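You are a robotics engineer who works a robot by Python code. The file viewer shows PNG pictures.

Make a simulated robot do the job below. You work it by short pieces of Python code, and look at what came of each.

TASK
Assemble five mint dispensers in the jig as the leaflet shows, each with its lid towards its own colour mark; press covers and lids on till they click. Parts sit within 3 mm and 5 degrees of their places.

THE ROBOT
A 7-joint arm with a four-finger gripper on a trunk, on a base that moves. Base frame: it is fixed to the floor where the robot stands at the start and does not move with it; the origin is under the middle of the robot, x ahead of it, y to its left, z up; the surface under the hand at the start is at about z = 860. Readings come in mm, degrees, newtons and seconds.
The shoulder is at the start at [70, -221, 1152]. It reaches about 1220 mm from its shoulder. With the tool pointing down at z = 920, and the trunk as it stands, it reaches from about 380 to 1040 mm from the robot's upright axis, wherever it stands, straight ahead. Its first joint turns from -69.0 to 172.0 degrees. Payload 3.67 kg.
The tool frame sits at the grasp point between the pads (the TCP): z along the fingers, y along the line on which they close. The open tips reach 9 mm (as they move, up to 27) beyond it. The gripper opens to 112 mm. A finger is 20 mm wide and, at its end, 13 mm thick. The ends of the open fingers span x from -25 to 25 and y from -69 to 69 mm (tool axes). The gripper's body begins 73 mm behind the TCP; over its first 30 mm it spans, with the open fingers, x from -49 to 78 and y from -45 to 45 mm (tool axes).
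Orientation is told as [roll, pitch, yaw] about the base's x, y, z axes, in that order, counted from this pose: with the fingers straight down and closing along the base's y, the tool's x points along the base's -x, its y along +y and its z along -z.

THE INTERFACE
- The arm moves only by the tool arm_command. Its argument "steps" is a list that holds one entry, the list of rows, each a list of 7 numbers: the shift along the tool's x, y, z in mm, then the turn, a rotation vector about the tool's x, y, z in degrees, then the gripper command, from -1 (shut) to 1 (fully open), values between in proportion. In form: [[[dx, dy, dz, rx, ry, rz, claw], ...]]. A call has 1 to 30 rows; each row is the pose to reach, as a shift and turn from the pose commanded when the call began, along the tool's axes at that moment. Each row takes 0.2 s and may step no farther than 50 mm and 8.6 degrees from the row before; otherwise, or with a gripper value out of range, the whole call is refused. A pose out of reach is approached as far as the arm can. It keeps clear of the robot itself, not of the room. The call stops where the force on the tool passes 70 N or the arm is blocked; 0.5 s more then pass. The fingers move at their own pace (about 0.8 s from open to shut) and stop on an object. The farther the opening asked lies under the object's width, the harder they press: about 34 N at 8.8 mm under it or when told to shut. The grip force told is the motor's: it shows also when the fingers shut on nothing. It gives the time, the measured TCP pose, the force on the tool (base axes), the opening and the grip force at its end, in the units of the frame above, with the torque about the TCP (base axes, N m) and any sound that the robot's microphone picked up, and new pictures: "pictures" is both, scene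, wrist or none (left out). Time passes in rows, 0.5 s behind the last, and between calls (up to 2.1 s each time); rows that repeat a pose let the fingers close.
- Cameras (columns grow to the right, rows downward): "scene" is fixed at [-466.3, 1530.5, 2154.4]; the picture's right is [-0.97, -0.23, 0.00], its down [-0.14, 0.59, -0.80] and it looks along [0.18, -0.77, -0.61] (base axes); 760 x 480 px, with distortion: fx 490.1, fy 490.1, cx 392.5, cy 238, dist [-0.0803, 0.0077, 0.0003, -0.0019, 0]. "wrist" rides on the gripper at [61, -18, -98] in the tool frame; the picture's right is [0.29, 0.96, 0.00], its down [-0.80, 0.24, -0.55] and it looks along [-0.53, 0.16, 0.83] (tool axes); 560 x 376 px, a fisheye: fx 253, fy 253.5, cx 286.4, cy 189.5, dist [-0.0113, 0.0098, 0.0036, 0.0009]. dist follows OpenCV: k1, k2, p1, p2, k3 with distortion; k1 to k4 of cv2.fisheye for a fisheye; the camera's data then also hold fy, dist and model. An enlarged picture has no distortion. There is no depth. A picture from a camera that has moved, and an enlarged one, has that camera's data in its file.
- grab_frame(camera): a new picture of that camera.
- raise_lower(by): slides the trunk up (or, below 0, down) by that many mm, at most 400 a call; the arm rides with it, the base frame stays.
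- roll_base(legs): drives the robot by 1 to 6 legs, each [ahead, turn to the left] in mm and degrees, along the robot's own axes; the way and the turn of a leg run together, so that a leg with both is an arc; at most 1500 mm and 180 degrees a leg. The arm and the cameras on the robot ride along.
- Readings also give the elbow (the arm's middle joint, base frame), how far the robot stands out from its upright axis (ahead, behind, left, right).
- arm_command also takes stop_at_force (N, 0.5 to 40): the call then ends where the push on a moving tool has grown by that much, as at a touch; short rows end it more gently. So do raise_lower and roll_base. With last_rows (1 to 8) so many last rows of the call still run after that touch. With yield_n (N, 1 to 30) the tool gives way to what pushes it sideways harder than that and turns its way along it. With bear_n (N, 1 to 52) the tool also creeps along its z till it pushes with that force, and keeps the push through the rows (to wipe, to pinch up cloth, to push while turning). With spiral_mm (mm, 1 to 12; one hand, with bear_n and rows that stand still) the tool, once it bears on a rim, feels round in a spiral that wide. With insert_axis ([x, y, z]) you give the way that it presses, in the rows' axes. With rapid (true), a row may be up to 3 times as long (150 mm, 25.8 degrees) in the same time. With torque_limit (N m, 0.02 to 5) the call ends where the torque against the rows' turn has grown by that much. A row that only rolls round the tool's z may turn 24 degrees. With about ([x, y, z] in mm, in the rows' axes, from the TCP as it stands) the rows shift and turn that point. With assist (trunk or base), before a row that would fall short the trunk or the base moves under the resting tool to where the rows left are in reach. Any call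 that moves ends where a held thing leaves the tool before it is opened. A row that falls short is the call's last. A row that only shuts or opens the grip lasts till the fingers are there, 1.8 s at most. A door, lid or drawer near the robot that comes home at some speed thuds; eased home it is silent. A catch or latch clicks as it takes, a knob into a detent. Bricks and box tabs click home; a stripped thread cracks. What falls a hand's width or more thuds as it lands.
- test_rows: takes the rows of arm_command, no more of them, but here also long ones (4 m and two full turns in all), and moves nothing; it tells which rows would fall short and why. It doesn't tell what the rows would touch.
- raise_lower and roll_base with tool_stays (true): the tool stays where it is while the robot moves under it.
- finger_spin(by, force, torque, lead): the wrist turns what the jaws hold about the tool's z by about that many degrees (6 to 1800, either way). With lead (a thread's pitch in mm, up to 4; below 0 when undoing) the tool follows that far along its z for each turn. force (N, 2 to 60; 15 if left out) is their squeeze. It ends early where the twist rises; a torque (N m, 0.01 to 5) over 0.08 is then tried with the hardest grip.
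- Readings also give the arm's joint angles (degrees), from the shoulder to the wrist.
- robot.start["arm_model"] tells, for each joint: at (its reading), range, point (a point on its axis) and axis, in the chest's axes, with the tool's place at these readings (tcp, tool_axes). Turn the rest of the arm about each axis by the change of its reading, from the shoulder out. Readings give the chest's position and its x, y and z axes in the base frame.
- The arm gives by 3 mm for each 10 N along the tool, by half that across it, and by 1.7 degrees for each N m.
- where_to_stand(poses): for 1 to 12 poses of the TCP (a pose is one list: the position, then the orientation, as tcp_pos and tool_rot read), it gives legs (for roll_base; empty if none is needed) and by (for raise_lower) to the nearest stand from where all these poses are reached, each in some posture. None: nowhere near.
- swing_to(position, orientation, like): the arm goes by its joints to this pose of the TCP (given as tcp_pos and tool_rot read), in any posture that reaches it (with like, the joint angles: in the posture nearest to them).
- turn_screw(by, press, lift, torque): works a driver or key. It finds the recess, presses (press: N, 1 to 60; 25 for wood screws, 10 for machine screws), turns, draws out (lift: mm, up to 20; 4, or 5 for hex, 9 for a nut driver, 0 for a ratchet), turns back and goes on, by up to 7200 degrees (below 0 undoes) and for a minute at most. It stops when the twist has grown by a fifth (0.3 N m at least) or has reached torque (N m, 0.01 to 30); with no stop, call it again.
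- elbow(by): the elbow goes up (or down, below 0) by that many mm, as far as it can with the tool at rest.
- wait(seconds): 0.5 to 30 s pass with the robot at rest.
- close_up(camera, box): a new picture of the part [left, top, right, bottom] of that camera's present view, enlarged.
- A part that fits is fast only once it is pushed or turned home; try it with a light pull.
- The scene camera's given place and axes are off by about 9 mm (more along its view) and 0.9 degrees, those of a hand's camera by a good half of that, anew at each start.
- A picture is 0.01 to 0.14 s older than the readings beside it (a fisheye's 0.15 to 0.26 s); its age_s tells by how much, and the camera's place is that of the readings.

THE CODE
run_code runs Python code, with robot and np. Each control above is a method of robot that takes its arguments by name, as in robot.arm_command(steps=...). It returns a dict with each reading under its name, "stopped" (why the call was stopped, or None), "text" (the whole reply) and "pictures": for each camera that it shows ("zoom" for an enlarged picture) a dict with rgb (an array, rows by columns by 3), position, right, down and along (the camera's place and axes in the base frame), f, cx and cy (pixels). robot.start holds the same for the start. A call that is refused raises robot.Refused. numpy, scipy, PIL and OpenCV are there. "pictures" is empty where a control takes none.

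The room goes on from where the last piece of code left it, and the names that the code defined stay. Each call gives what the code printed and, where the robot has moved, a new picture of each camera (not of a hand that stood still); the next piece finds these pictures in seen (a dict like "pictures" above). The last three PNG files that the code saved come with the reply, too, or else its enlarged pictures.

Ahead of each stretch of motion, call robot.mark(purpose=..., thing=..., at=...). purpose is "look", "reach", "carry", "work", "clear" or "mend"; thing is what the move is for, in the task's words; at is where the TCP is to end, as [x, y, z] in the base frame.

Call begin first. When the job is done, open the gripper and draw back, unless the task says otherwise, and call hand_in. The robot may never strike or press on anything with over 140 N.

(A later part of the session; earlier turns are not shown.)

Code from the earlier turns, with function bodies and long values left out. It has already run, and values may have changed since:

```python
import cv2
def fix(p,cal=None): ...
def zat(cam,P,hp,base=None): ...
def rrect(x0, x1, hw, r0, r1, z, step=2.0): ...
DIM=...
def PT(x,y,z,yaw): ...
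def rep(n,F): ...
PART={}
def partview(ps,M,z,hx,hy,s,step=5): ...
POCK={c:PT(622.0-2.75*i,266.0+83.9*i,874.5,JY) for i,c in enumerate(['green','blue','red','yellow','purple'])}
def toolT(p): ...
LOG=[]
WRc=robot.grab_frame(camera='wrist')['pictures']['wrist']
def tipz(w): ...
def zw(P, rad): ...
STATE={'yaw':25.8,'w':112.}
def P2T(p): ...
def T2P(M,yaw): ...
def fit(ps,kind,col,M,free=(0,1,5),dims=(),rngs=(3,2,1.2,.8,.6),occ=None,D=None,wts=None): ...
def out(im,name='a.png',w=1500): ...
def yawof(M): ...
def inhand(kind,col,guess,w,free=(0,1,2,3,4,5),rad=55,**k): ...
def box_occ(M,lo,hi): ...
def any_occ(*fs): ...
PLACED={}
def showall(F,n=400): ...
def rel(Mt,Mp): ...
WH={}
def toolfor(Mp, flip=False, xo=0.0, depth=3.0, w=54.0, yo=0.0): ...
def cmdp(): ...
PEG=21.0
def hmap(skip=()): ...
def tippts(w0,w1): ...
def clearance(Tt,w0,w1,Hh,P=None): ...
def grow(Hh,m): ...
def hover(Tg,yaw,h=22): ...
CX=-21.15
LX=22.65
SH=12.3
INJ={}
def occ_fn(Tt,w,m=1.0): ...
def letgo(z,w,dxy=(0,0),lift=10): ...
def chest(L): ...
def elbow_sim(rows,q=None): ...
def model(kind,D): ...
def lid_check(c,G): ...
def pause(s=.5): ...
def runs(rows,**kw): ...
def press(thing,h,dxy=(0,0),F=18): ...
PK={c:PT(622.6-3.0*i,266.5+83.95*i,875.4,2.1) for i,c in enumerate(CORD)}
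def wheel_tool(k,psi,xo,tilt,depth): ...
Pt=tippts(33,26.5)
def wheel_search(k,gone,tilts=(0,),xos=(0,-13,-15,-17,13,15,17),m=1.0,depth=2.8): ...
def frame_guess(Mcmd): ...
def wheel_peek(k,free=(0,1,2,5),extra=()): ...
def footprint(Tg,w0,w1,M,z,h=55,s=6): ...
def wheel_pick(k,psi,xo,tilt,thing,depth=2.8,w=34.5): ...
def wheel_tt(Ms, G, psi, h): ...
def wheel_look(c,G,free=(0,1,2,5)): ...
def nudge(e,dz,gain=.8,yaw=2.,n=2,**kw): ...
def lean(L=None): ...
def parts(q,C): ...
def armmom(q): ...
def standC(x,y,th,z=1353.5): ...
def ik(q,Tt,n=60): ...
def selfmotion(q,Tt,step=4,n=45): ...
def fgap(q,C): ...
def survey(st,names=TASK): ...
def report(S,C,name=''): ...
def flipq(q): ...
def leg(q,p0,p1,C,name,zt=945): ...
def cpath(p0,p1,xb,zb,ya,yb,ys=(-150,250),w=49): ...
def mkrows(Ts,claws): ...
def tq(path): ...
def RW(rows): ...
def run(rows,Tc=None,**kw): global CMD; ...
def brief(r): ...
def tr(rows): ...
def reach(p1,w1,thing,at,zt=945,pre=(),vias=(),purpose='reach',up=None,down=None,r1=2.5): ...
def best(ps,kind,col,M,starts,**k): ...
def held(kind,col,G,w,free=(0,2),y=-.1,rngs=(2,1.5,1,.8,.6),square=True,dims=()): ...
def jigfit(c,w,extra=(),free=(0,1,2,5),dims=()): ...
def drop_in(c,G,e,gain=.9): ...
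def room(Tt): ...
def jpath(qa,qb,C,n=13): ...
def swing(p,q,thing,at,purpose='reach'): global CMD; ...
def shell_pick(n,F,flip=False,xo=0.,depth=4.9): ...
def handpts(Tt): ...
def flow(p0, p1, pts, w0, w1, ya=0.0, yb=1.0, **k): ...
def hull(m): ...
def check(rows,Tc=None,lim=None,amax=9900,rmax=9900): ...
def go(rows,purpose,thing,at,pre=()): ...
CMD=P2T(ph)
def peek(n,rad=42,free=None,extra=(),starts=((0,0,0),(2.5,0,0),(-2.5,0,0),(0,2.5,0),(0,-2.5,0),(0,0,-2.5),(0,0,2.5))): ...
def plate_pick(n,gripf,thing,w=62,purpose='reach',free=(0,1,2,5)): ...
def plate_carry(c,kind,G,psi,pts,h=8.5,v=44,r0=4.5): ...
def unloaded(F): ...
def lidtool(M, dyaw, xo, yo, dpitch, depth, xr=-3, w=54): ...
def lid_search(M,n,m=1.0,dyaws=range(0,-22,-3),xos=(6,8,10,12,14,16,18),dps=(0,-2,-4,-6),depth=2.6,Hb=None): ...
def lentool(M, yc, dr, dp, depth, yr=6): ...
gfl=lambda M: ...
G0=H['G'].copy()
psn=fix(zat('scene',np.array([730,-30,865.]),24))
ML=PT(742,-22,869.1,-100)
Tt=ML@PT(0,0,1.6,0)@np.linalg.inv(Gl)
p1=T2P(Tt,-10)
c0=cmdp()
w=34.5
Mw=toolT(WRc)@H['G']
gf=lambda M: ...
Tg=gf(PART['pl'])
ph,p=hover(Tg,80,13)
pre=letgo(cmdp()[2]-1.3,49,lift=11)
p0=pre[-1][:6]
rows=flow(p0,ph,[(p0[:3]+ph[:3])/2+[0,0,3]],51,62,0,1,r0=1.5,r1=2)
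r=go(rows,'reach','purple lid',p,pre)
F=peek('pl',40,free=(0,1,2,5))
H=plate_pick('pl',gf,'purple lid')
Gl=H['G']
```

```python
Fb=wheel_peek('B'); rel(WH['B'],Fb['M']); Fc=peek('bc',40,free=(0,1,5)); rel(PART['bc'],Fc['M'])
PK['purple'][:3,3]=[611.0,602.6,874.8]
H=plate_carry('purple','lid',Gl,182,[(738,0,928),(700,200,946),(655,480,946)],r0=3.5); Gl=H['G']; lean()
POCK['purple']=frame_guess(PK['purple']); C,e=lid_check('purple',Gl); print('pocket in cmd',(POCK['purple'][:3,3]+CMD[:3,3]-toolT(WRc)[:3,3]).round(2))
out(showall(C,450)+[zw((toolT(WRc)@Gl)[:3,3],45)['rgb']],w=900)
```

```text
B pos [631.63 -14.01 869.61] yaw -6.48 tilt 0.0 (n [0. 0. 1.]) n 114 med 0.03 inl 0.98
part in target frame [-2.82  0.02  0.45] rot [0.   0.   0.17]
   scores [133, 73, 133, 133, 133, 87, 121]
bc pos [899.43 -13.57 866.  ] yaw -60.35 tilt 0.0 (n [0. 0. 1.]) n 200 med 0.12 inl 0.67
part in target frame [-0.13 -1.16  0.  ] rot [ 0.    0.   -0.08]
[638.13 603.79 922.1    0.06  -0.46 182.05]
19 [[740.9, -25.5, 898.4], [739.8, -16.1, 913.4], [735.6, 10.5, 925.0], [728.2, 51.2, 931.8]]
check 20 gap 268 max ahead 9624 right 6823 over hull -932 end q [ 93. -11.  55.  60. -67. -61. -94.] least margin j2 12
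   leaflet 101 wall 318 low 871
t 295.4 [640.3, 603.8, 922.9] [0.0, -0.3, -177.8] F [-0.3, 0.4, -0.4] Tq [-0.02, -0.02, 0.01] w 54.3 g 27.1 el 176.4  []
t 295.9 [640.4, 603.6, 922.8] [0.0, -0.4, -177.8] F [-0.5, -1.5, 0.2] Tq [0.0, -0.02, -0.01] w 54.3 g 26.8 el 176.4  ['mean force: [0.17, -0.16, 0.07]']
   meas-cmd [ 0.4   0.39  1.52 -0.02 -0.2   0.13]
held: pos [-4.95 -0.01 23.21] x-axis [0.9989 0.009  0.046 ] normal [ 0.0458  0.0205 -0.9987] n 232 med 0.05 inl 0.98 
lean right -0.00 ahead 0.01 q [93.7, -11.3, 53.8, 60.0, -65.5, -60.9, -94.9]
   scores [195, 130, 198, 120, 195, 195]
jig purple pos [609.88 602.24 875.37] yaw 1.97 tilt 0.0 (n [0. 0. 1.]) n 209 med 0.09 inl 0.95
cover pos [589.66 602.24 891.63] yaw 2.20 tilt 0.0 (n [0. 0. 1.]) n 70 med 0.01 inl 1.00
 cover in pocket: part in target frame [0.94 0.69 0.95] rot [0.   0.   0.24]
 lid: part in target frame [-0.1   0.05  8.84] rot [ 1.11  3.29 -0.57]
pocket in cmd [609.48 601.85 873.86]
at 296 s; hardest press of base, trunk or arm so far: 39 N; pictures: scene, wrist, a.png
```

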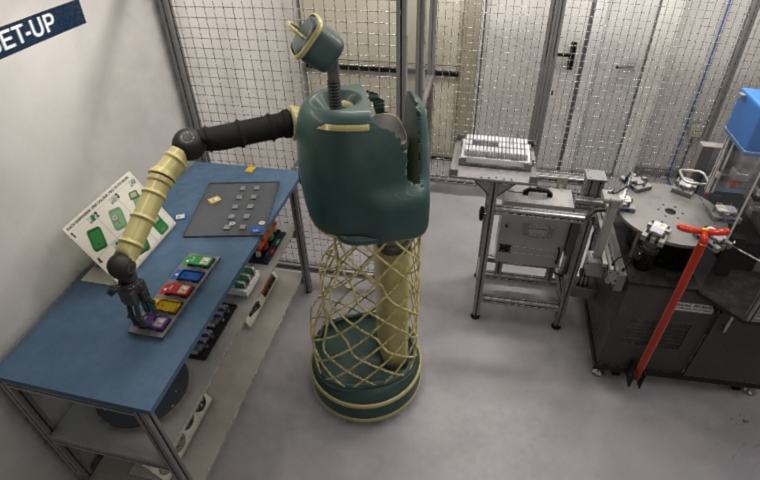

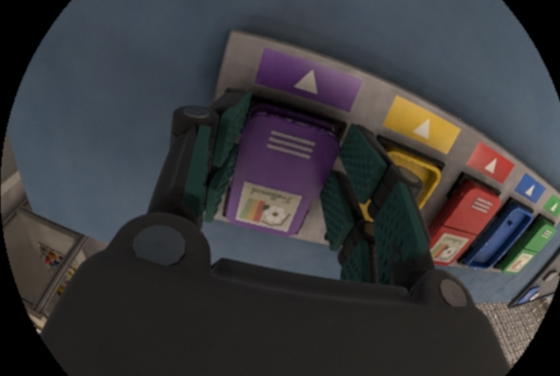

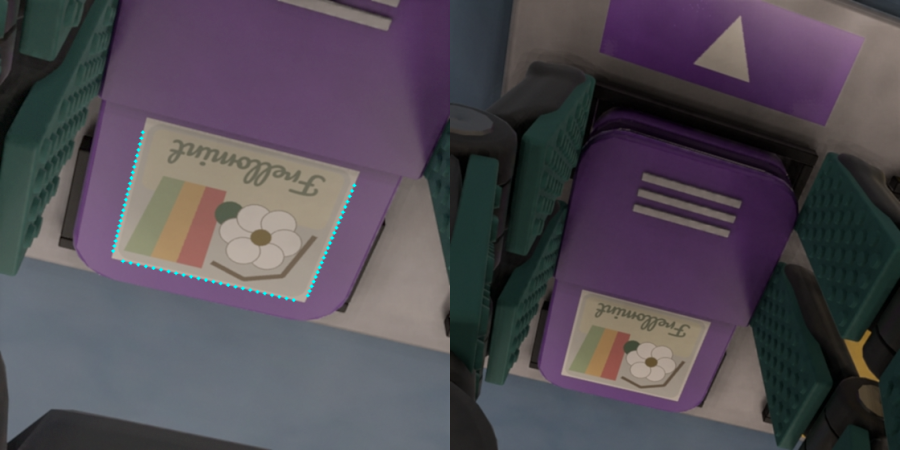

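```python
G0=np.eye(4); G0[:3,3]=[-4.68,-.19,23.14]; x=np.array([1,-.0014,-.0079]); n=np.array([-.0079,.0011,-1]); n/=np.linalg.norm(n); x-=n*(x@n); x/=np.linalg.norm(x); G0[:3,:3]=np.c_[x,np.cross(n,x),n]
_model5=model
def model(kind,D):
    if kind=='lidstr': return _model5('lid',D)[2:]
    return _model5(kind,D)
DIM['lidstr']=DIM['lid']
for fr in[(0,1,5),(0,1,2,5),(0,1,2,3,4,5)]:
    Fq=fit(H['ps'],'lidstr','purple',G0,free=fr,rngs=(1,.8,.6)); G=Fq['M']; print(fr,G[:3,3].round(2),G[:3,0].round(4),G[:3,2].round(4),Fq['n'],round(Fq['med'],3))
a=partview(H['ps'],G0,0,28,32,12,5)
for p_ in rrect(-20.8,20.8,26.75,0,9,0)[0]: cv2.circle(a,(int((32-p_[1])*12),int((28-p_[0])*12)),2,(0,255,255),-1)
Hm=toolT(WRc)@G0; ho=box_occ(Hm,(-22,-28,-6.5),(22,28,1.5)); oc=any_occ(occ_fn(toolT(WRc),54.3),ho)
for kind,fr,z in[('coverlab',(0,1,5),3.45),('cover',(0,1,5),3.45),('cover',(0,1,2,5),3.45)]:
    Mc=POCK['purple']@INJ['purple']@PT(CX,0,z,0); Fq=fit(C['ps'],kind,'purple',Mc,free=fr,occ=oc,rngs=(1.5,1,.8,.6)); print(kind,fr,Fq['n'],round(Fq['inl'],2),end=' '); rel(POCK['purple']@PT(CX,0,SH+3,0),Fq['M']); print('    lid',end=' '); rel(Fq['M']@PT(LX-CX,0,0,0),Hm)
out(a,w=768)
```

```text
(0, 1, 5) [-4.69  0.05 23.14] [ 1.      0.0012 -0.0079] [-0.0079  0.0011 -1.    ] 148 0.018
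(0, 1, 2, 5) [-5.07  0.13 24.06] [ 1.      0.0016 -0.0079] [-0.0079  0.0011 -1.    ] 148 0.021
(0, 1, 2, 3, 4, 5) [-5.16  0.15 24.1 ] [1.     0.0023 0.0072] [ 0.0072  0.0035 -1.    ] 148 0.014
coverlab (0, 1, 5) 72 1.0 part in target frame [0.47 0.64 0.45] rot [0.   0.   0.18]
    lid part in target frame [0.64 0.33 9.41] rot [0.02 0.2  0.11]
cover (0, 1, 5) 142 0.97 part in target frame [0.69 0.64 0.45] rot [0.   0.   0.35]
    lid part in target frame [0.42 0.19 9.41] rot [ 0.02  0.2  -0.06]
cover (0, 1, 2, 5) 140 0.96 part in target frame [1.29 0.72 1.05] rot [0.   0.   0.34]
    lid part in target frame [-0.19  0.12  8.81] rot [ 0.02  0.2  -0.05]
at 296 s; hardest press of base, trunk or arm so far: 39 N; pictures: a.png
```

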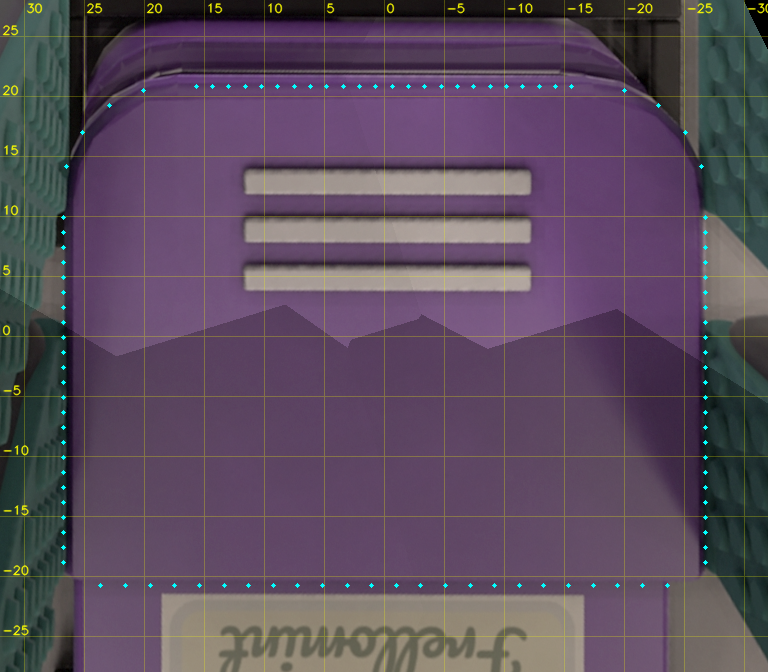

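```python
Gl=G0.copy(); Gl[:3,3]=[-4.78,-.05,23.35]
def lid_look(c,G,z=3.45):
    for k in PK: PLACED[k]=frame_guess(PK[k])@INJ[k]
    Hm=toolT(WRc)@G; ho=box_occ(Hm,(-22,-28,-6.5),(22,28,1.5)); POCK[c]=frame_guess(PK[c]); J=jigfit(c,54,[ho]); POCK[c]=J['M']; oc=any_occ(occ_fn(toolT(WRc),54.3),ho)
    Mc=POCK[c]@INJ[c]@PT(CX,0,z,0); pz=fix(zw(Mc[:3,3],36)); C=best([pz],'coverlab',c,Mc,[(0,0,0),(1.2,0,0),(-1.2,0,0)],free=(0,1,5),occ=oc,rngs=(1.2,.8,.6))
    print(' cover in pocket',end=' '); rel(POCK[c]@PT(CX,0,SH+3,0),C['M']); print(' lid via cover',end=' '); e=rel(C['M']@PT(LX-CX,0,0,0),Hm); print(' lid via pocket',end=' '); rel(POCK[c]@PT(LX,0,SH+z,0),Hm)
    print('  pocket in cmd frame',(J['M'][:3,3]+CMD[:3,3]-toolT(WRc)[:3,3]).round(2)); return C,e
r=nudge(np.array([.6,.25]),5.2,gain=.9)
C,e=lid_look('purple',Gl)
out([zw((toolT(WRc)@Gl@[x,0,0,1])[:3],30)['rgb'] for x in(20,-20)],w=1100)
```

```text
nudge [-0.53 -0.24 -5.2 ]
t 296.6 [637.7, 605.4, 916.6] [0.0, -0.6, -177.8] F [-0.4, 0.5, -0.7] Tq [0.0, -0.01, 0.02] w 54.3 g 27.3 el 176.8  []
t 297.1 [637.6, 605.3, 916.8] [0.0, -0.5, -177.8] F [-0.1, 0.1, 0.3] Tq [-0.02, -0.02, -0.02] w 54.3 g 26.8 el 176.8  ['mean force: [0.23, 0.23, 0.2]']
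   meas-cmd [-0.28 -0.15  0.96 -0.01 -0.14  0.11]
   scores [208, 124, 208, 116, 208, 208]
jig purple pos [610.16 601.42 875.63] yaw 1.94 tilt 0.0 (n [0. 0. 1.]) n 221 med 0.09 inl 0.94
   scores [96, 96, 96]
 cover in pocket part in target frame [-0.26  0.45  0.45] rot [0.   0.   0.26]
 lid via cover part in target frame [-0.2   0.41  3.18] rot [0.01 0.14 0.03]
 lid via pocket part in target frame [-0.46  1.06  3.18] rot [0.01 0.14 0.3 ]
  pocket in cmd frame [610.44 601.57 874.67]
at 297 s; hardest press of base, trunk or arm so far: 39 N; pictures: scene, wrist, a.png
```

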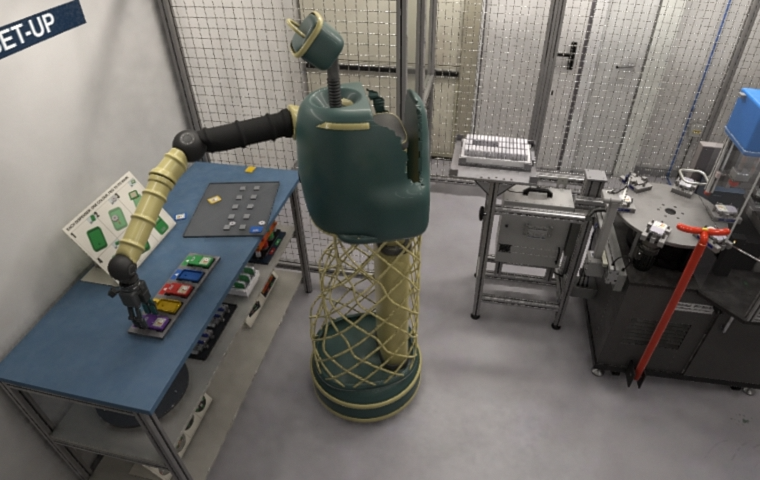

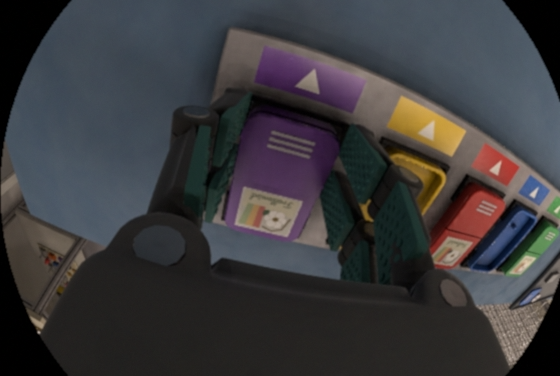

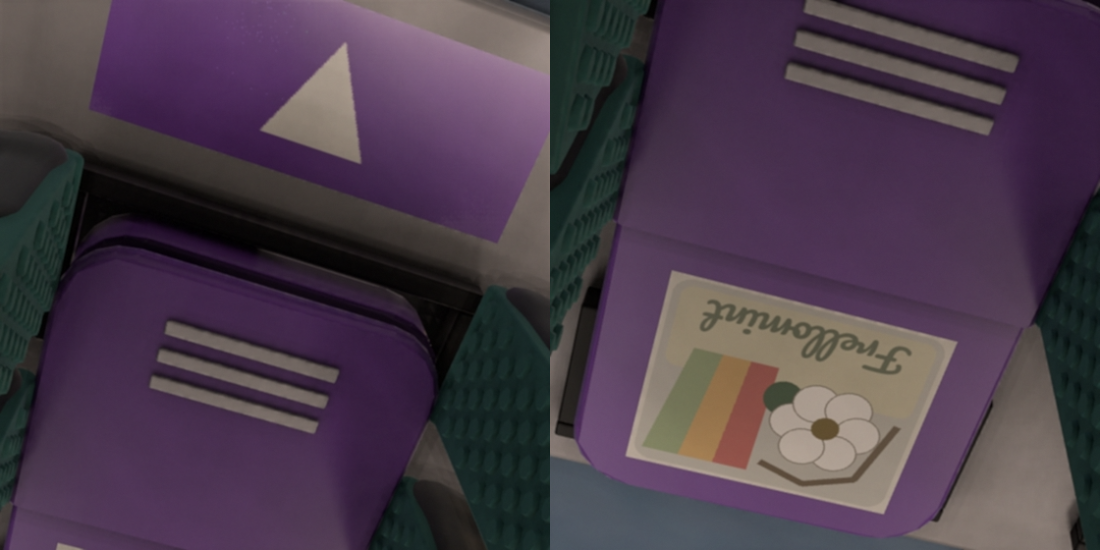

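```python
zc0=cmdp()[2]
r=press('purple lid',3.4,dxy=(0.5,-0.35),F=19); print(cmdp()[2]-zc0)
r=pause(); Fz=r['mean force'][2]
with unloaded(.42*max(0,Fz)): C,e=lid_look('purple',Gl)
out([zw((toolT(WRc)@Gl@[x,0,0,1])[:3],30)['rgb'] for x in(20,-20)],w=1000)
```

```text
t 298.6 [639.4, 602.3, 913.7] [0.0, -0.5, -177.8] F [0.2, -1.4, 11.7] Tq [-0.06, 0.0, 0.03] w 54.3 g 27.2 el 180.1  ['heard: snap']
-9.600000000000023
t 299.1 [639.3, 602.4, 913.7] [-0.1, -0.5, -177.7] F [0.1, 0.2, 11.9] Tq [-0.07, 0.05, 0.0] w 54.3 g 27.0 el 180.1  ['mean force: [0.81, -0.63, 10.95]']
   meas-cmd [ 0.55 -0.55  7.07 -0.   -0.15  0.23]
   scores [219, 129, 219, 116, 219, 219]
jig purple pos [611.01 601.51 876.07] yaw 2.05 tilt 0.0 (n [0. 0. 1.]) n 233 med 0.08 inl 0.94
   scores [96, 96, 96]
 cover in pocket part in target frame [-0.01  0.38  0.45] rot [0.   0.   0.02]
 lid via cover part in target frame [-0.   -0.26 -0.74] rot [0.   0.16 0.29]
 lid via pocket part in target frame [-0.02  0.15 -0.74] rot [0.   0.16 0.31]
  pocket in cmd frame [610.46 602.06 873.59]
at 299 s; hardest press of base, trunk or arm so far: 39 N; pictures: scene, wrist, a.png
```

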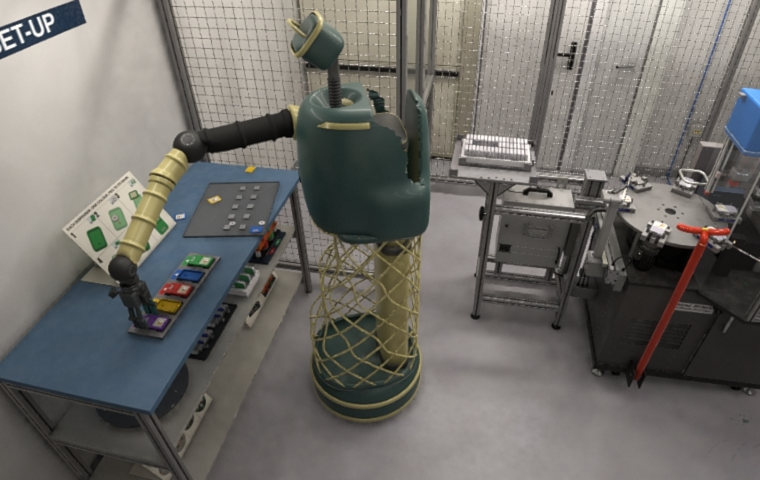

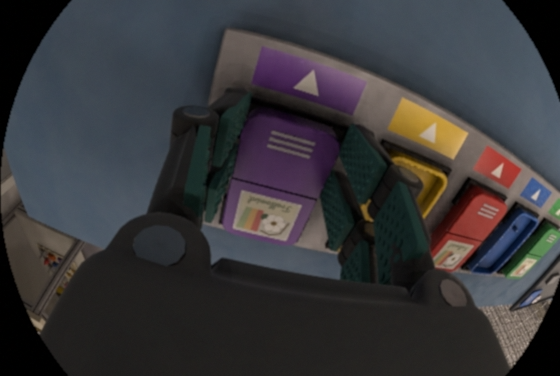

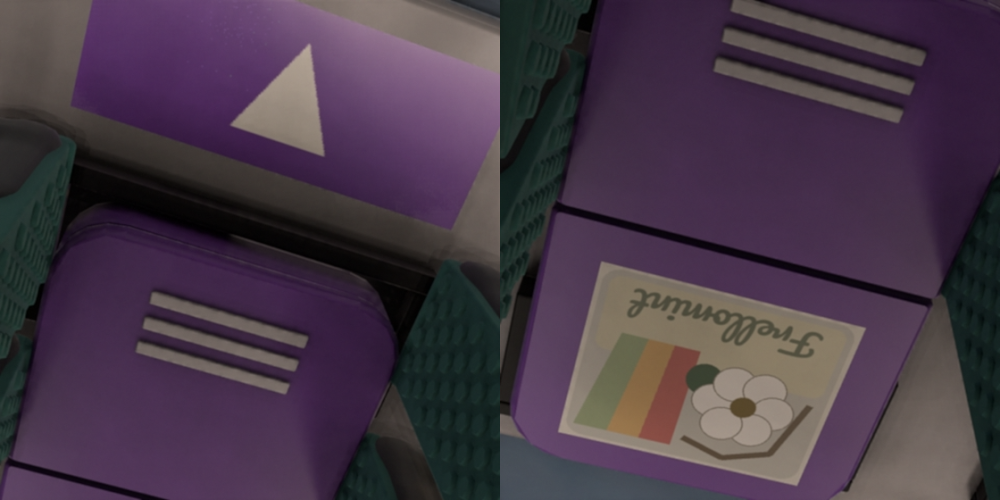

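```python
WH['B'][:2,3]=[633.2,-14.0]; CF=chest(LOG[-1])
for m in(1.5,2.5):
    rs=wheel_search('B',[],tilts=(0,),xos=(0,15,17,19,-17),m=m); print(m,[(a,b,e_) for a,b,c_,d,e_ in rs if abs(e_)<=9])
pre=letgo(cmdp()[2]+.42*Fz,61,lift=12); p0=pre[-1][:6]
for psi,xo in[(229,18),(49,-17)]:
    Tg=wheel_tool('B',psi,xo,0,2.8); ph,p=hover(Tg,psi,18); rows=flow(p0,ph,[p0[:3]+[0,-14,14],(636,400,950),(626,100,946),ph[:3]+[0,14,14]],63,34.5,.05,.95,r0=2,r1=3); print(psi,len(rows),tr(pre+rows)); report(elbow_sim(pre+rows),CF)
```

```text
1.5 [(-126, 17, -7), (-126, 19, -7), (54, -17, -7)]
2.5 [(-126, 19, -7)]
229 16 every row is in reach
      20 gap 177 max ahead 9624 right 7155 over hull -1085 end q [ 117.   47.   22.  128. -106.  -42. -128.] least margin j2 11
49 20 every row is in reach
      24 gap 350 max ahead 9624 right 5888 over hull -1140 end q [ 123.   24.    5.  127. -107.  -18.   65.] least margin j2 11
at 299 s; hardest press of base, trunk or arm so far: 39 N; pictures: scene, wrist
```

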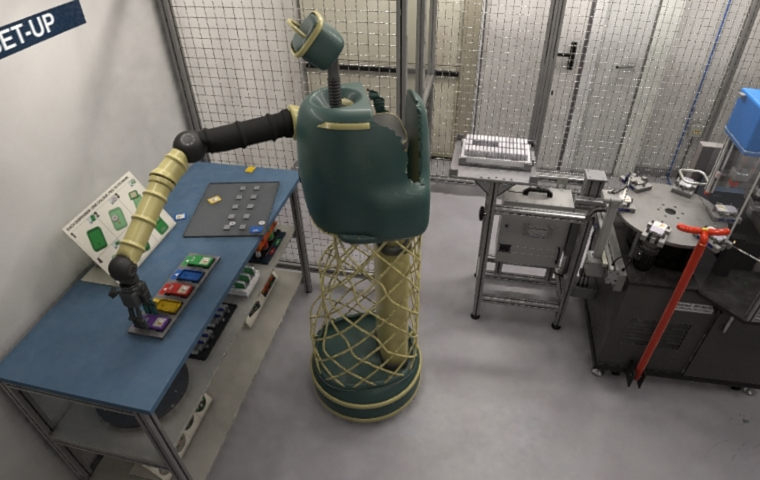

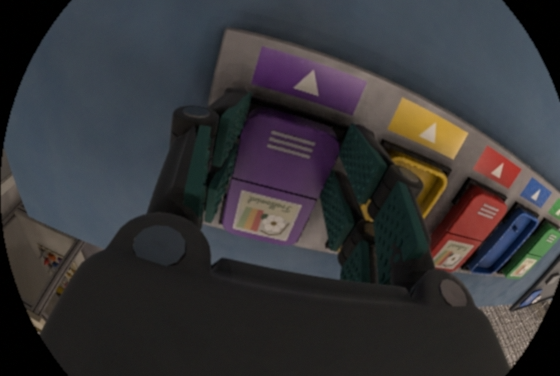

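```python
Hb0=hmap(['B']); Hs={m:grow(Hb0,m) for m in(.5,1,1.5,2,2.5,3,3.5,4)}
print(Pt.shape,np.abs(Pt[:,1]).min(),np.abs(Pt[:,1]).max())
res_=[]
for psi in range(-180,180,2):
    for xo in(0,11,13,15,17,18.5):
        for t in(0,-6,-12):
            Tt=wheel_tool('B',psi,xo,t,2.8); mm=0
            for m in Hs:
                if clearance(Tt,0,0,Hs[m],Pt)[0]>.3: mm=m
                else: break
            if mm>=1: res_.append((psi,xo,t,mm,round((psi-yawof(WH['B']))%45-22.5)))
print([a for a in res_ if a[2]==0]); print([a for a in res_ if a[2]!=0 and a[3]>=2.5])
```

```text
(2160, 3) 13.25 29.5
[(-138, 17, 0, 1, -19), (-138, 18.5, 0, 1, -19), (-136, 15, 0, 1, -17), (-136, 17, 0, 1.5, -17), (-136, 18.5, 0, 1.5, -17), (-134, 15, 0, 1.5, -15), (-134, 17, 0, 2.5, -15), (-134, 18.5, 0, 2, -15), (-132, 15, 0, 2, -13), (-132, 17, 0, 3, -13), (-132, 18.5, 0, 2, -13), (-130, 13, 0, 1, -11), (-130, 15, 0, 2.5, -11), (-130, 17, 0, 3, -11), (-130, 18.5, 0, 2, -11), (-128, 15, 0, 1, -9), (-128, 17, 0, 2.5, -9), (-128, 18.5, 0, 2, -9), (-126, 17, 0, 1.5, -7), (-126, 18.5, 0, 2.5, -7), (-124, 18.5, 0, 1.5, -5)]
[(-144, 18.5, -12, 2.5, 20), (-142, 18.5, -12, 3, 22), (-140, 17, -12, 2.5, -21), (-140, 18.5, -12, 3.5, -21), (-138, 17, -12, 3, -19), (-138, 18.5, -12, 3, -19), (-136, 17, -6, 2.5, -17), (-136, 17, -12, 3, -17), (-136, 18.5, -6, 2.5, -17), (-136, 18.5, -12, 3, -17), (-134, 17, -6, 2.5, -15), (-134, 17, -12, 3, -15), (-134, 18.5, -12, 2.5, -15), (-132, 15, -12, 3, -13), (-132, 17, -6, 3, -13), (-132, 17, -12, 3.5, -13), (-130, 15, -12, 2.5, -11), (-130, 17, -6, 3, -11), (-130, 17, -12, 3.5, -11), (-130, 18.5, -6, 2.5, -11), (-130, 18.5, -12, 2.5, -11), (-128, 17, -6, 2.5, -9), (-128, 17, -12, 4, -9), (-128, 18.5, -6, 2.5, -9), (-128, 18.5, -12, 2.5, -9), (-126, 18.5, -6, 2.5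, -7), (-126, 18.5, -12, 3, -7), (-80, 15, -12, 2.5, -6), (-78, 15, -12, 3, -4), (-78, 17, -12, 2.5, -4), (-78, 18.5, -12, 2.5, -4), (-76, 15, -12, 2.5, -2), (-76, 17, -12, 3.5, -2), (-76, 18.5, -12, 3.5, -2), (-74, 17, -12, 3.5, 0), (-74, 18.5, -12, 4, 0), (-72, 17, -12, 2.5, 2), (-72, 18.5, -12, 4, 2), (-70, 18.5, -12, 3, 4)]
at 299 s; hardest press of base, trunk or arm so far: 39 N; pictures: none, as the robot has not moved
```

```python
Tg=wheel_tool('B',231,17,0,2.8); ph,p=hover(Tg,231,16); rows=flow(p0,ph,[p0[:3]+[0,-14,14],(636,400,950),(626,100,946),ph[:3]+[0,14,16]],63,33.5,.05,.95,r0=2,r1=3)
r=go(rows,'reach','wheel',p,pre); lean()
F=wheel_peek('B'); rel(WH['B'],F['M']); WH['B']=F['M']; Tg=wheel_tool('B',231,17,0,2.8)
out([showall(F,450)[0],footprint(Tg,33.5,27,PT(*WH['B'][:3,3],231),3.3,50,4.5),zat('scene',PK['purple'][:3,3],14)['rgb']],w=1600)
```

```text
t 300.4 [637.8, 603.6, 923.7] [0.1, -0.4, -177.8] F [0.9, -0.4, 0.7] Tq [0.0, 0.0, 0.0] w 65.1 g 0.1 el 176.9  []
check 17 gap 180 max ahead 9626 right 7143 over hull -1084 end q [ 117.   46.   22.  127. -106.  -42. -130.] least margin j2 12
   leaflet 204 wall 373 low 882
t 304.2 [621.8, -26.8, 908.9] [-0.2, 0.1, -129.2] F [-0.1, -0.2, 0.2] Tq [0.04, -0.01, -0.03] w 33.5 g 0.1 el -342.8  []
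t 304.7 [621.9, -26.7, 908.9] [-0.2, 0.0, -129.2] F [-1.0, -0.4, 0.3] Tq [-0.01, 0.0, -0.04] w 33.5 g 0.0 el -341.5  ['mean force: [0.1, 0.13, -0.07]']
   meas-cmd [-1.84  0.08 -0.1  -0.06 -0.25 -0.18]
lean right 0.03 ahead 0.01 q [116.9, 46.8, 22.8, 127.6, -105.3, -42.3, -130.4]
B pos [631.76 -14.39 868.36] yaw -6.39 tilt 0.0 (n [0. 0. 1.]) n 132 med 0.03 inl 1.00
part in target frame [-1.38 -0.56 -0.8 ] rot [0.   0.   0.26]
at 305 s; hardest press of base, trunk or arm so far: 39 N; pictures: scene, wrist, a.png
```

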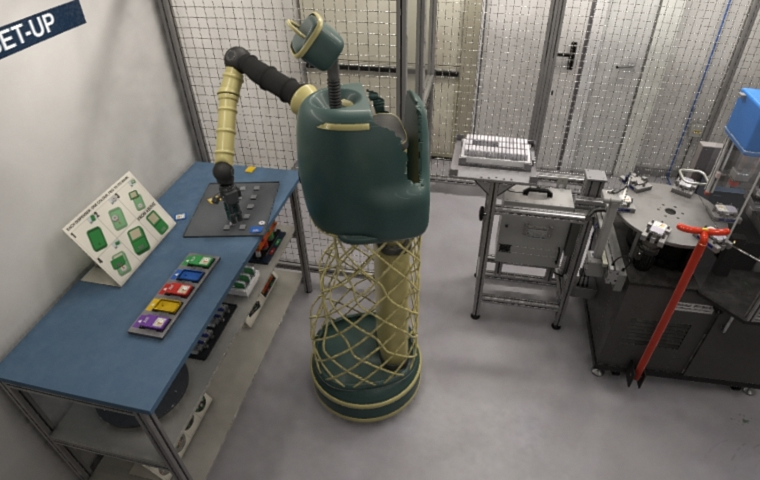

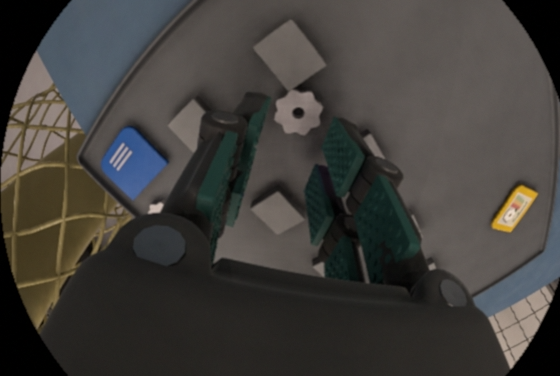

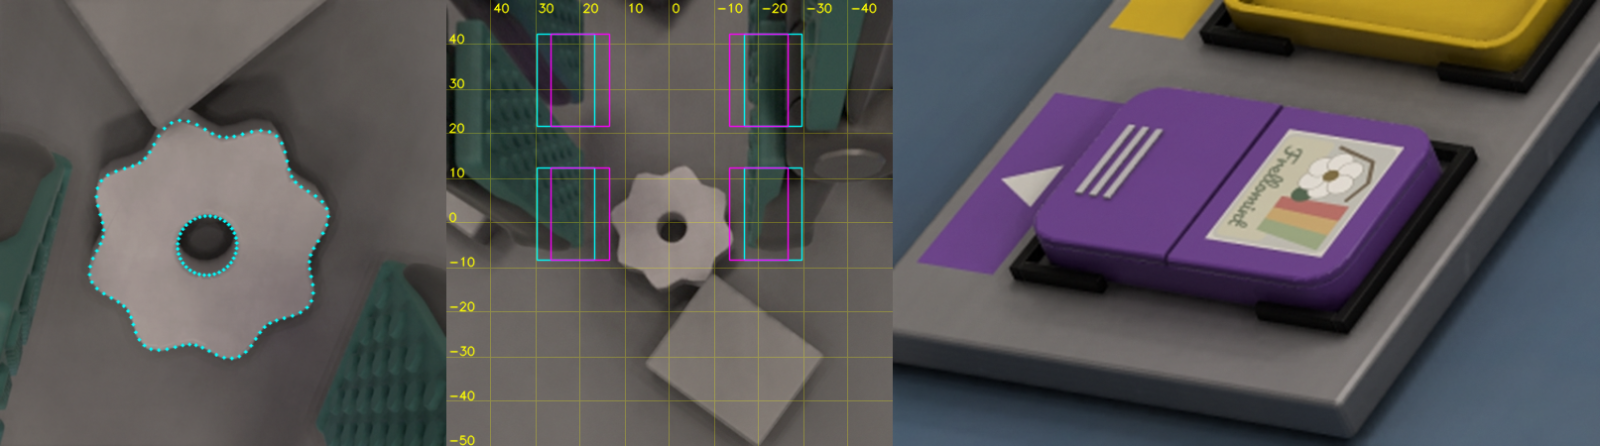

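```python
H=wheel_pick('B',231,17,0,'wheel',depth=3.0,w=33.5); Gw=H['G']; print('depth',27-Gw[2,3])
out(showall(H,400),w=400)
```

```text
move [  0.4   -0.47 -16.9    0.     0.     0.  ] 4
t 305.9 [622.4, -28.1, 892.2] [-0.1, 0.0, -129.2] F [0.8, 0.0, 0.5] Tq [0.04, -0.03, 0.01] w 33.5 g 0.0 el -336.0  []
t 306.4 [622.4, -28.1, 892.2] [-0.2, 0.0, -129.2] F [-0.3, -0.1, -1.1] Tq [0.01, -0.01, -0.03] w 33.5 g 0.1 el -336.0  ['mean force: [0.02, -0.05, 0.09]']
   meas-cmd [-1.9  -0.56  0.58  0.02 -0.2  -0.21]
B pos [632.17 -14.81 869.55] yaw -6.42 tilt 0.0 (n [0. 0. 1.]) n 132 med 0.03 inl 0.95
trim [0.47 0.22 0.51 0.   0.   0.  ]
t 307.4 [623.8, -27.8, 892.5] [-0.2, 0.1, -129.2] F [-0.4, 0.8, 0.0] Tq [0.0, -0.01, 0.0] w 28.2 g 17.2 el -334.4  ['mean force: [0.04, 0.11, 0.99]']
t 307.9 [623.9, -27.9, 892.5] [-0.2, 0.1, -129.2] F [0.1, -0.4, 0.6] Tq [0.02, -0.03, -0.01] w 28.2 g 17.4 el -334.4  ['mean force: [-0.55, 0.54, 1.22]']
   meas-cmd [ 0.18 -0.53 -0.14 -0.01 -0.11 -0.21]
in hand: pos [15.96  0.07 24.68] x-axis [ 0.5393  0.8421 -0.0002] normal [ 0.     -0.0003 -1.    ] n 109 med 0.04 inl 0.94
in hand: pos [15.96  0.08 24.68] x-axis [ 0.5392  0.8422 -0.    ] normal [ 0. -0. -1.] n 109 med 0.04 inl 0.93
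in hand: pos [15.96  0.08 24.68] x-axis [0.5392 0.8422 0.0002] normal [-0.      0.0003 -1.    ] n 109 med 0.04 inl 0.93
depth 2.3175104428976283
at 308 s; hardest press of base, trunk or arm so far: 39 N; pictures: scene, wrist, a.png
```

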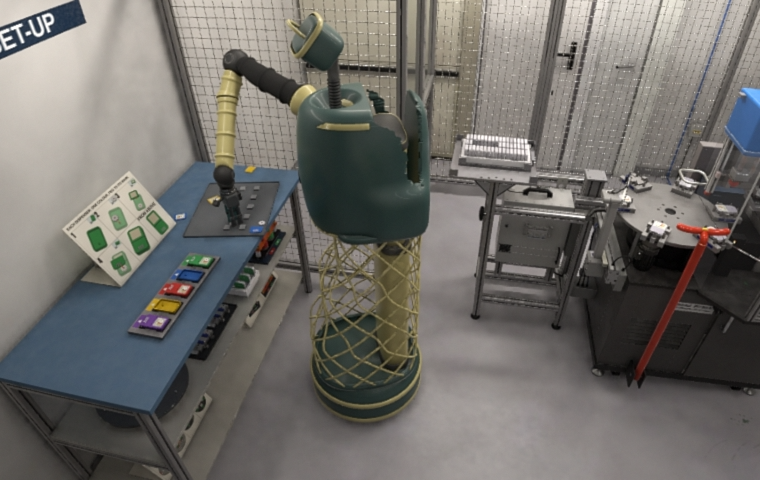

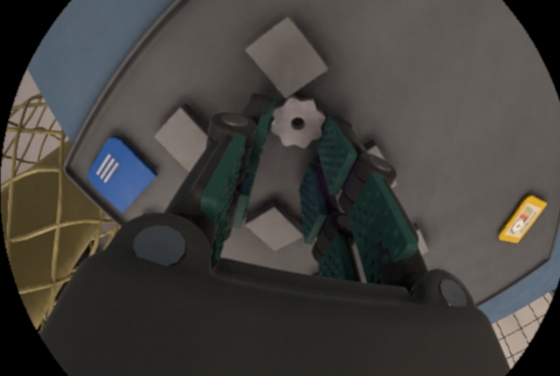

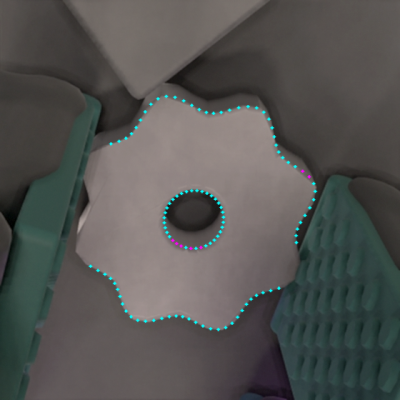

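```python
def wheel_carry(c,G,psi,pts,h=8):
    Tt=wheel_tt(PK[c]@INJ[c],G,psi,h); p1=T2P(Tt,psi); print(p1.round(1)); c0=cmdp(); w=STATE['w']
    rows=flow(c0,p1,[c0[:3]+[0,0,14],*pts,p1[:3]+[0,-10,16]],w,w,.08,.92,r0=3.5,r1=3,v=42); print(len(rows),np.array(rows)[:4,:3].round(1).tolist())
    r=go(rows,'carry','wheel',p1[:3]-[0,0,h-.5]); assert r['grip_width']>25.5
    for k in PK: PLACED[k]=frame_guess(PK[k])@INJ[k]
    Fs_=[inhand('wheelh',c,G@PT(0,0,0,a),27.5,rad=20,free=range(6),rngs=(1.5,1,.8,.6)) for a in(0,-8,8)]; H=max(Fs_,key=lambda F:F['inl']*F['n'])
    return wheel_look(c,H['G'])
PK['blue'][:3,3]=[620.2,350.4,874.7]
H,S,e=wheel_carry('blue',Gw,182,[(626,0,930),(640,170,942)]); Gw=H['G']
out([showall(H,400)[0]]+showall(S,400),w=1200)
```

```text
[625.5 351.3 922.    0.    0.  182. ]
13 [[623.4, -26.8, 898.8], [624.2, -18.5, 914.0], [626.5, 7.3, 926.5], [629.9, 47.7, 932.7]]
check 14 gap 182 max ahead 8947 right 7147 over hull -1162 end q [104.  12.  47. 100. -81. -49. -78.] least margin j4 17
   leaflet 204 wall 390 low 872
t 311.0 [625.7, 351.4, 921.8] [0.0, -0.2, -178.0] F [-0.3, -0.4, 0.5] Tq [-0.04, 0.02, 0.04] w 28.2 g 16.6 el -15.9  []
t 311.5 [625.7, 351.6, 921.3] [0.0, -0.2, -178.0] F [-0.4, 0.5, -0.2] Tq [0.01, 0.0, 0.04] w 28.2 g 16.2 el -15.6  ['mean force: [0.0, 0.46, -0.04]']
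   meas-cmd [ 0.19 -0.02 -0.16 -0.05 -0.23  0.18]
in hand: pos [16.17  0.07 24.23] x-axis [0.5171 0.8543 0.0527] normal [ 0.0851  0.0099 -0.9963] n 110 med 0.02 inl 0.99
in hand: pos [16.16  0.07 24.23] x-axis [0.517  0.8543 0.0527] normal [ 0.0849  0.0101 -0.9963] n 110 med 0.02 inl 0.99
in hand: pos [16.16  0.07 24.23] x-axis [0.5171 0.8543 0.0527] normal [ 0.085   0.01   -0.9963] n 110 med 0.02 inl 0.99
in hand: pos [16.16  0.06 24.28] x-axis [0.5172 0.8543 0.0527] normal [ 0.0851  0.0099 -0.9963] n 109 med 0.02 inl 0.99
   scores [295, 209, 295, 183, 129, 295]
jig blue pos [620.25 349.58 875.26] yaw 2.14 tilt 0.0 (n [0. 0. 1.]) n 334 med 0.07 inl 0.88
shell blue pos [620.68 349.86 887.56] yaw 2.27 tilt 0.0 (n [0. 0. 1.]) n 81 med 0.17 inl 0.75
 shell in pocket part in target frame [ 0.43  0.26 12.3 ] rot [0.   0.   0.14]
 wheel part in target frame [0.18 1.13 9.93] rot [ -2.06   4.98 -58.76]
 tips over rim 7.17  pocket in cmd frame [620.06 349.6  875.43]
at 311 s; hardest press of base, trunk or arm so far: 39 N; pictures: scene, wrist, a.png
```

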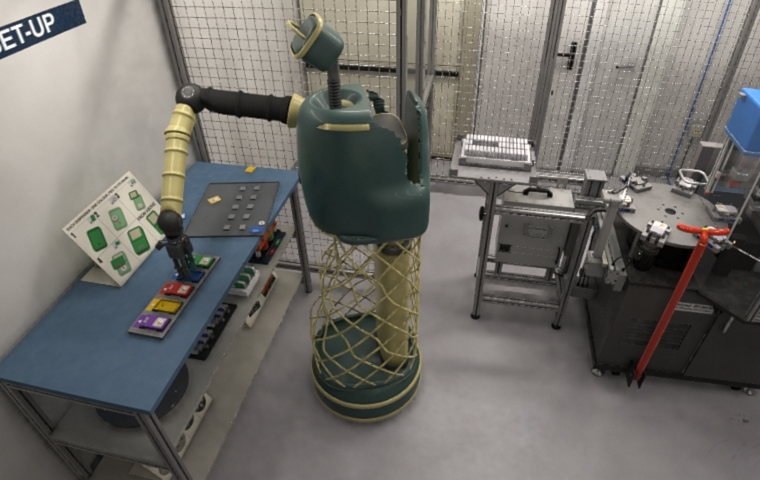

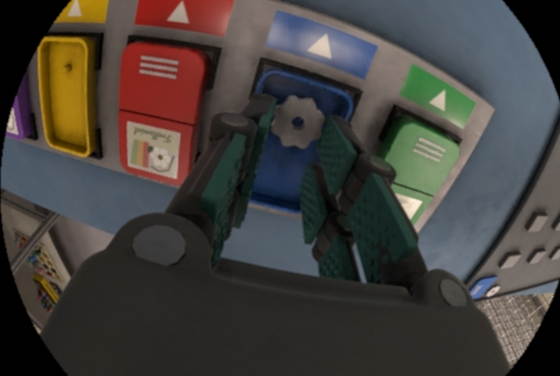

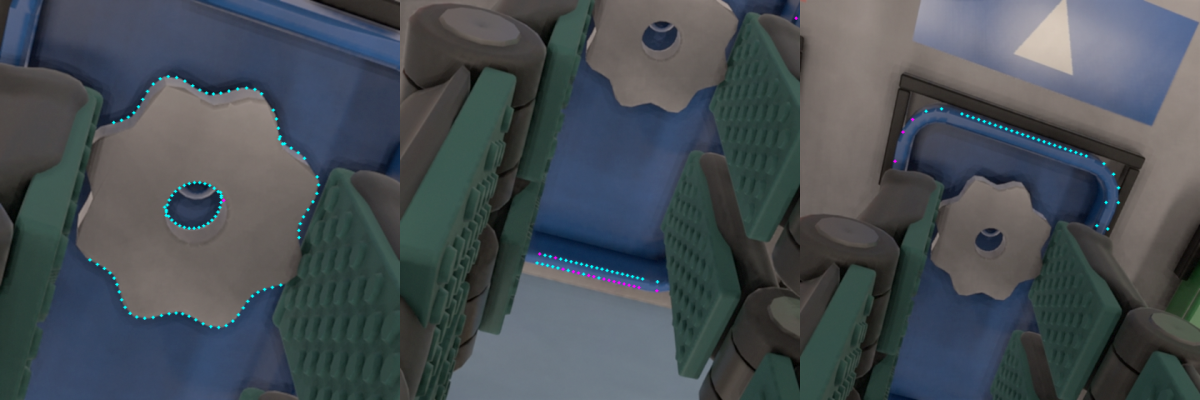

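```python
def holeoff(H,S):
    b=np.linalg.inv(S['M']@PT(PEG,0,0,0))@H['M']@[0,0,-6,1]; print(' hole bottom',b[:3].round(2)); return b
b=holeoff(H,S); r=nudge(b,5.3,gain=.8)
H,S,e=wheel_look('blue',Gw,free=range(6)); Gw=H['G']; b=holeoff(H,S)
out([showall(H,400)[0]],w=400)
```

```text
hole bottom [-0.36  1.19  3.95]
nudge [ 0.32 -0.94 -5.3 ]
t 312.2 [625.6, 349.6, 916.2] [0.0, -0.2, -178.0] F [-0.5, -0.9, -0.6] Tq [0.0, -0.01, 0.01] w 28.2 g 15.7 el -12.9  []
t 312.7 [625.5, 349.6, 916.2] [0.0, -0.2, -178.0] F [-0.7, -0.6, -0.4] Tq [-0.02, 0.0, -0.01] w 28.2 g 16.6 el -12.9  ['mean force: [0.07, -0.39, 0.01]']
   meas-cmd [-0.95  0.42 -0.41 -0.06 -0.29  0.12]
in hand: pos [16.16  0.07 24.21] x-axis [0.5166 0.8545 0.0543] normal [ 0.0839  0.0126 -0.9964] n 109 med 0.02 inl 0.99
   scores [303, 202, 303, 191, 303, 303]
jig blue pos [618.44 350.67 874.47] yaw 2.07 tilt 0.0 (n [0. 0. 1.]) n 319 med 0.06 inl 0.95
shell blue pos [618.7  350.68 886.77] yaw 3.54 tilt 0.0 (n [0. 0. 1.]) n 77 med 0.14 inl 0.71
 shell in pocket part in target frame [ 0.27  0.   12.3 ] rot [0.   0.   1.47]
 wheel part in target frame [ 1.24 -0.76  5.24] rot [ -1.84   5.09 -60.12]
 tips over rim 2.40  pocket in cmd frame [619.39 350.25 874.87]
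 hole bottom [ 0.7  -0.66 -0.74]
at 313 s; hardest press of base, trunk or arm so far: 39 N; pictures: scene, wrist, a.png
```

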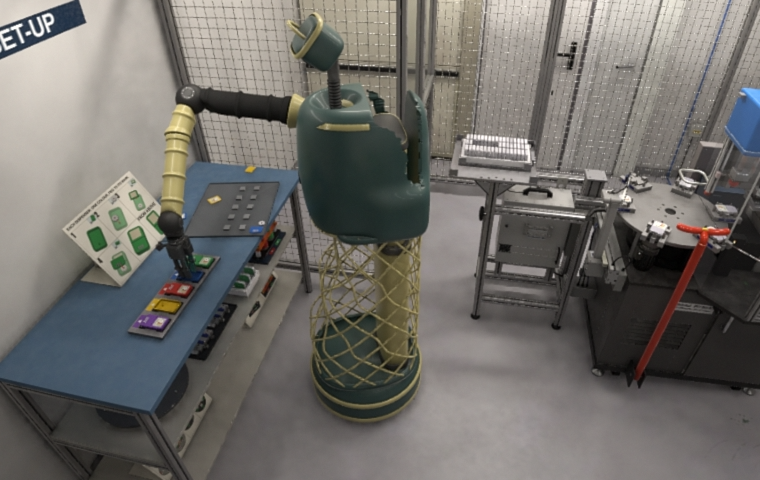

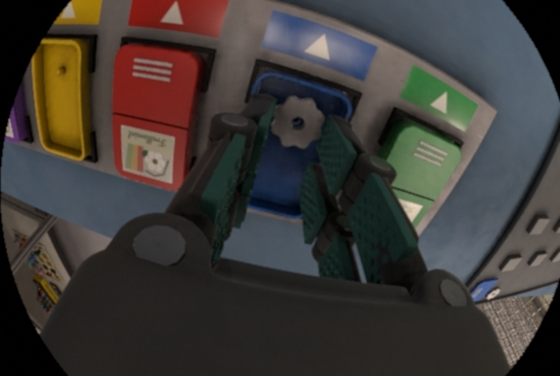

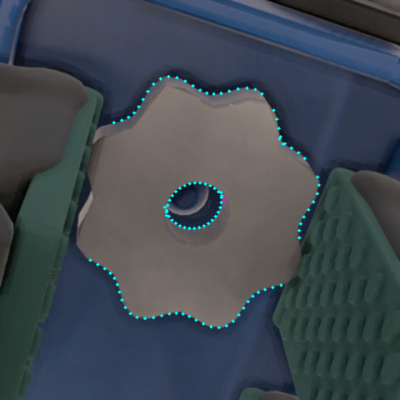

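```python
INJ['blue']=PT(.35,.5,SH,0)
def wheel_look2(c,G):
    H=inhand('wheelh',c,G,27,rad=20,free=range(6),rngs=(1.5,1,.8,.6)); Hm=H['M']; ho=box_occ(Hm,(-15,-15,-6.5),(15,15,.5))
    POCK[c]=frame_guess(PK[c]); J=jigfit(c,27,[ho]); PLACED[c]=J['M']@INJ[c]; S=dict(M=PLACED[c]); Tc=toolT(WRc)
    print(' tips over rim %.2f'%(min((Tc@[x,0,27,1])[2] for x in(-25,25))-S['M'][2,3]),' pocket in cmd frame',(J['M'][:3,3]+CMD[:3,3]-Tc[:3,3]).round(2)); return H,S,holeoff(H,S)
r=nudge(np.array([.65,-.65]),2.0,gain=.75)
H,S,b=wheel_look2('blue',Gw); Gw=H['G']
out([zw(H['M'][:3,3],18)['rgb']],w=500)
```

```text
nudge [-0.5   0.47 -2.  ]
t 313.5 [626.1, 351.6, 914.3] [0.0, -0.2, -178.0] F [-0.3, 0.1, -0.4] Tq [-0.01, 0.02, 0.02] w 28.2 g 16.0 el -13.1  []
t 314.0 [626.0, 351.5, 914.3] [0.0, -0.2, -178.0] F [0.1, -0.8, -0.1] Tq [-0.03, -0.01, 0.02] w 28.2 g 16.1 el -13.1  ['mean force: [-0.28, 0.34, -0.31]']
   meas-cmd [-0.45 -0.76  0.5  -0.09 -0.3   0.16]
in hand: pos [16.16  0.08 24.23] x-axis [0.5168 0.8545 0.0529] normal [ 0.0853  0.0101 -0.9963] n 109 med 0.02 inl 1.00
   scores [312, 220, 312, 197, 129, 311]
jig blue pos [618.56 349.11 875.36] yaw 2.12 tilt 0.0 (n [0. 0. 1.]) n 330 med 0.07 inl 0.95
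 tips over rim 0.41  pocket in cmd frame [619.01 349.87 874.86]
 hole bottom [ 0.52  0.24 -2.75]
at 314 s; hardest press of base, trunk or arm so far: 39 N; pictures: scene, wrist, a.png
```

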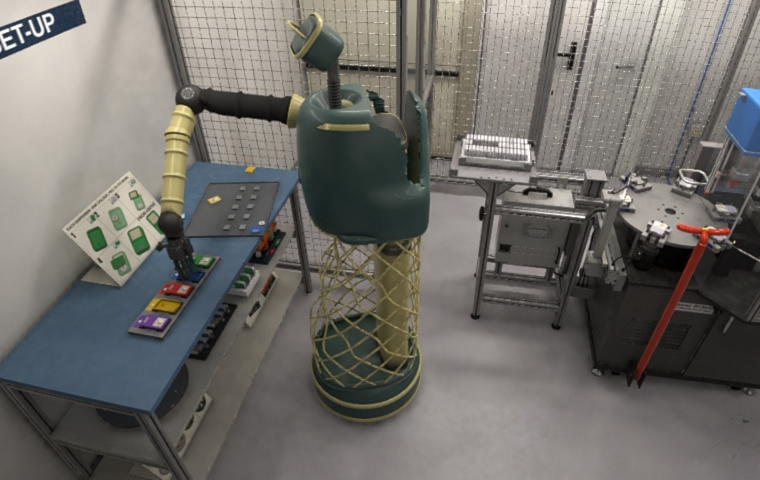

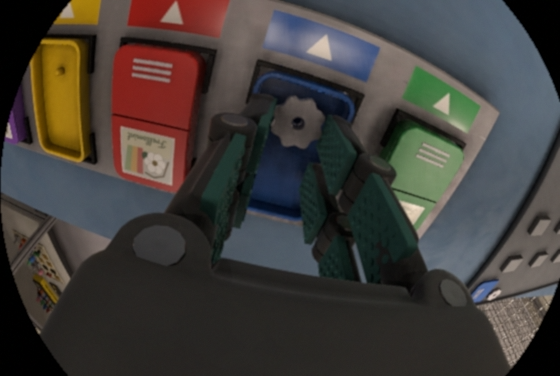

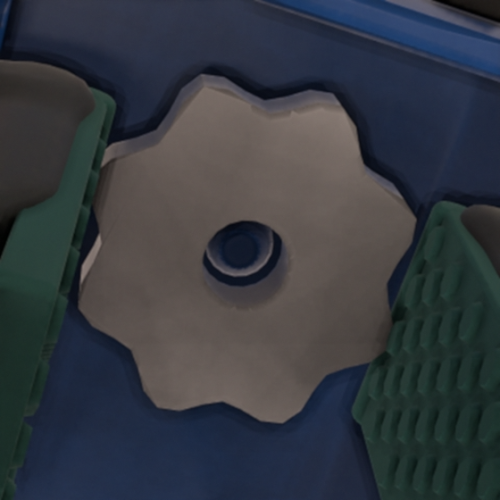

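```python
def wheel_release(c,yaw0):
    p=cmdp(); robot.mark(purpose='clear',thing='wheel',at=[float(v) for v in p[:3]+[0,0,9]])
    r=runs([np.r_[p,34],np.r_[p,34],np.r_[p+[0,0,9,0,0,0],36]])
    POCK[c]=frame_guess(PK[c]); J=jigfit(c,36); PLACED[c]=J['M']@INJ[c]
    Tc=toolT(WRc); M0=PLACED[c]@PT(PEG,0,-4.1,yaw0); pw=fix(zw(M0[:3,3],24)); oc=occ_fn(Tc,36)
    Fs_=[fit([pw],'wheelh',c,M0@PT(0,0,0,a),free=range(6),occ=oc,rngs=(2,1.5,1,.8,.6)) for a in(0,-11,11,22)]; F=max(Fs_,key=lambda F:F['n']*F['inl']); rep('wheel',F); rel(PLACED[c]@PT(PEG,0,0,0),F['M']); return F
F=wheel_release('blue',-59)
out([showall(F,400)[0]],w=400)
```

```text
t 315.6 [625.3, 349.8, 924.8] [-0.1, -0.2, -178.0] F [-0.1, 0.4, -0.6] Tq [-0.01, 0.02, 0.02] w 35.5 g 0.1 el -17.6  []
t 316.1 [625.1, 349.8, 924.4] [-0.1, -0.2, -178.0] F [-0.7, -0.2, -0.3] Tq [0.01, -0.01, 0.03] w 35.5 g 0.1 el -17.6  ['mean force: [0.31, 0.01, -0.37]']
   meas-cmd [-0.15 -0.58 -1.22 -0.14 -0.3   0.17]
   scores [304, 214, 304, 188, 304, 300]
jig blue pos [619.71 350.3  873.73] yaw 2.11 tilt 0.0 (n [0. 0. 1.]) n 336 med 0.07 inl 0.90
wheel pos [640.11 350.88 882.19] yaw -62.76 tilt 0.5 (n [0.001 0.008 1.   ]) n 132 med 0.05 inl 0.94
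part in target frame [-0.95 -0.67 -3.84] rot [ -0.45  -0.21 -64.88]
at 316 s; hardest press of base, trunk or arm so far: 39 N; pictures: scene, wrist, a.png
```

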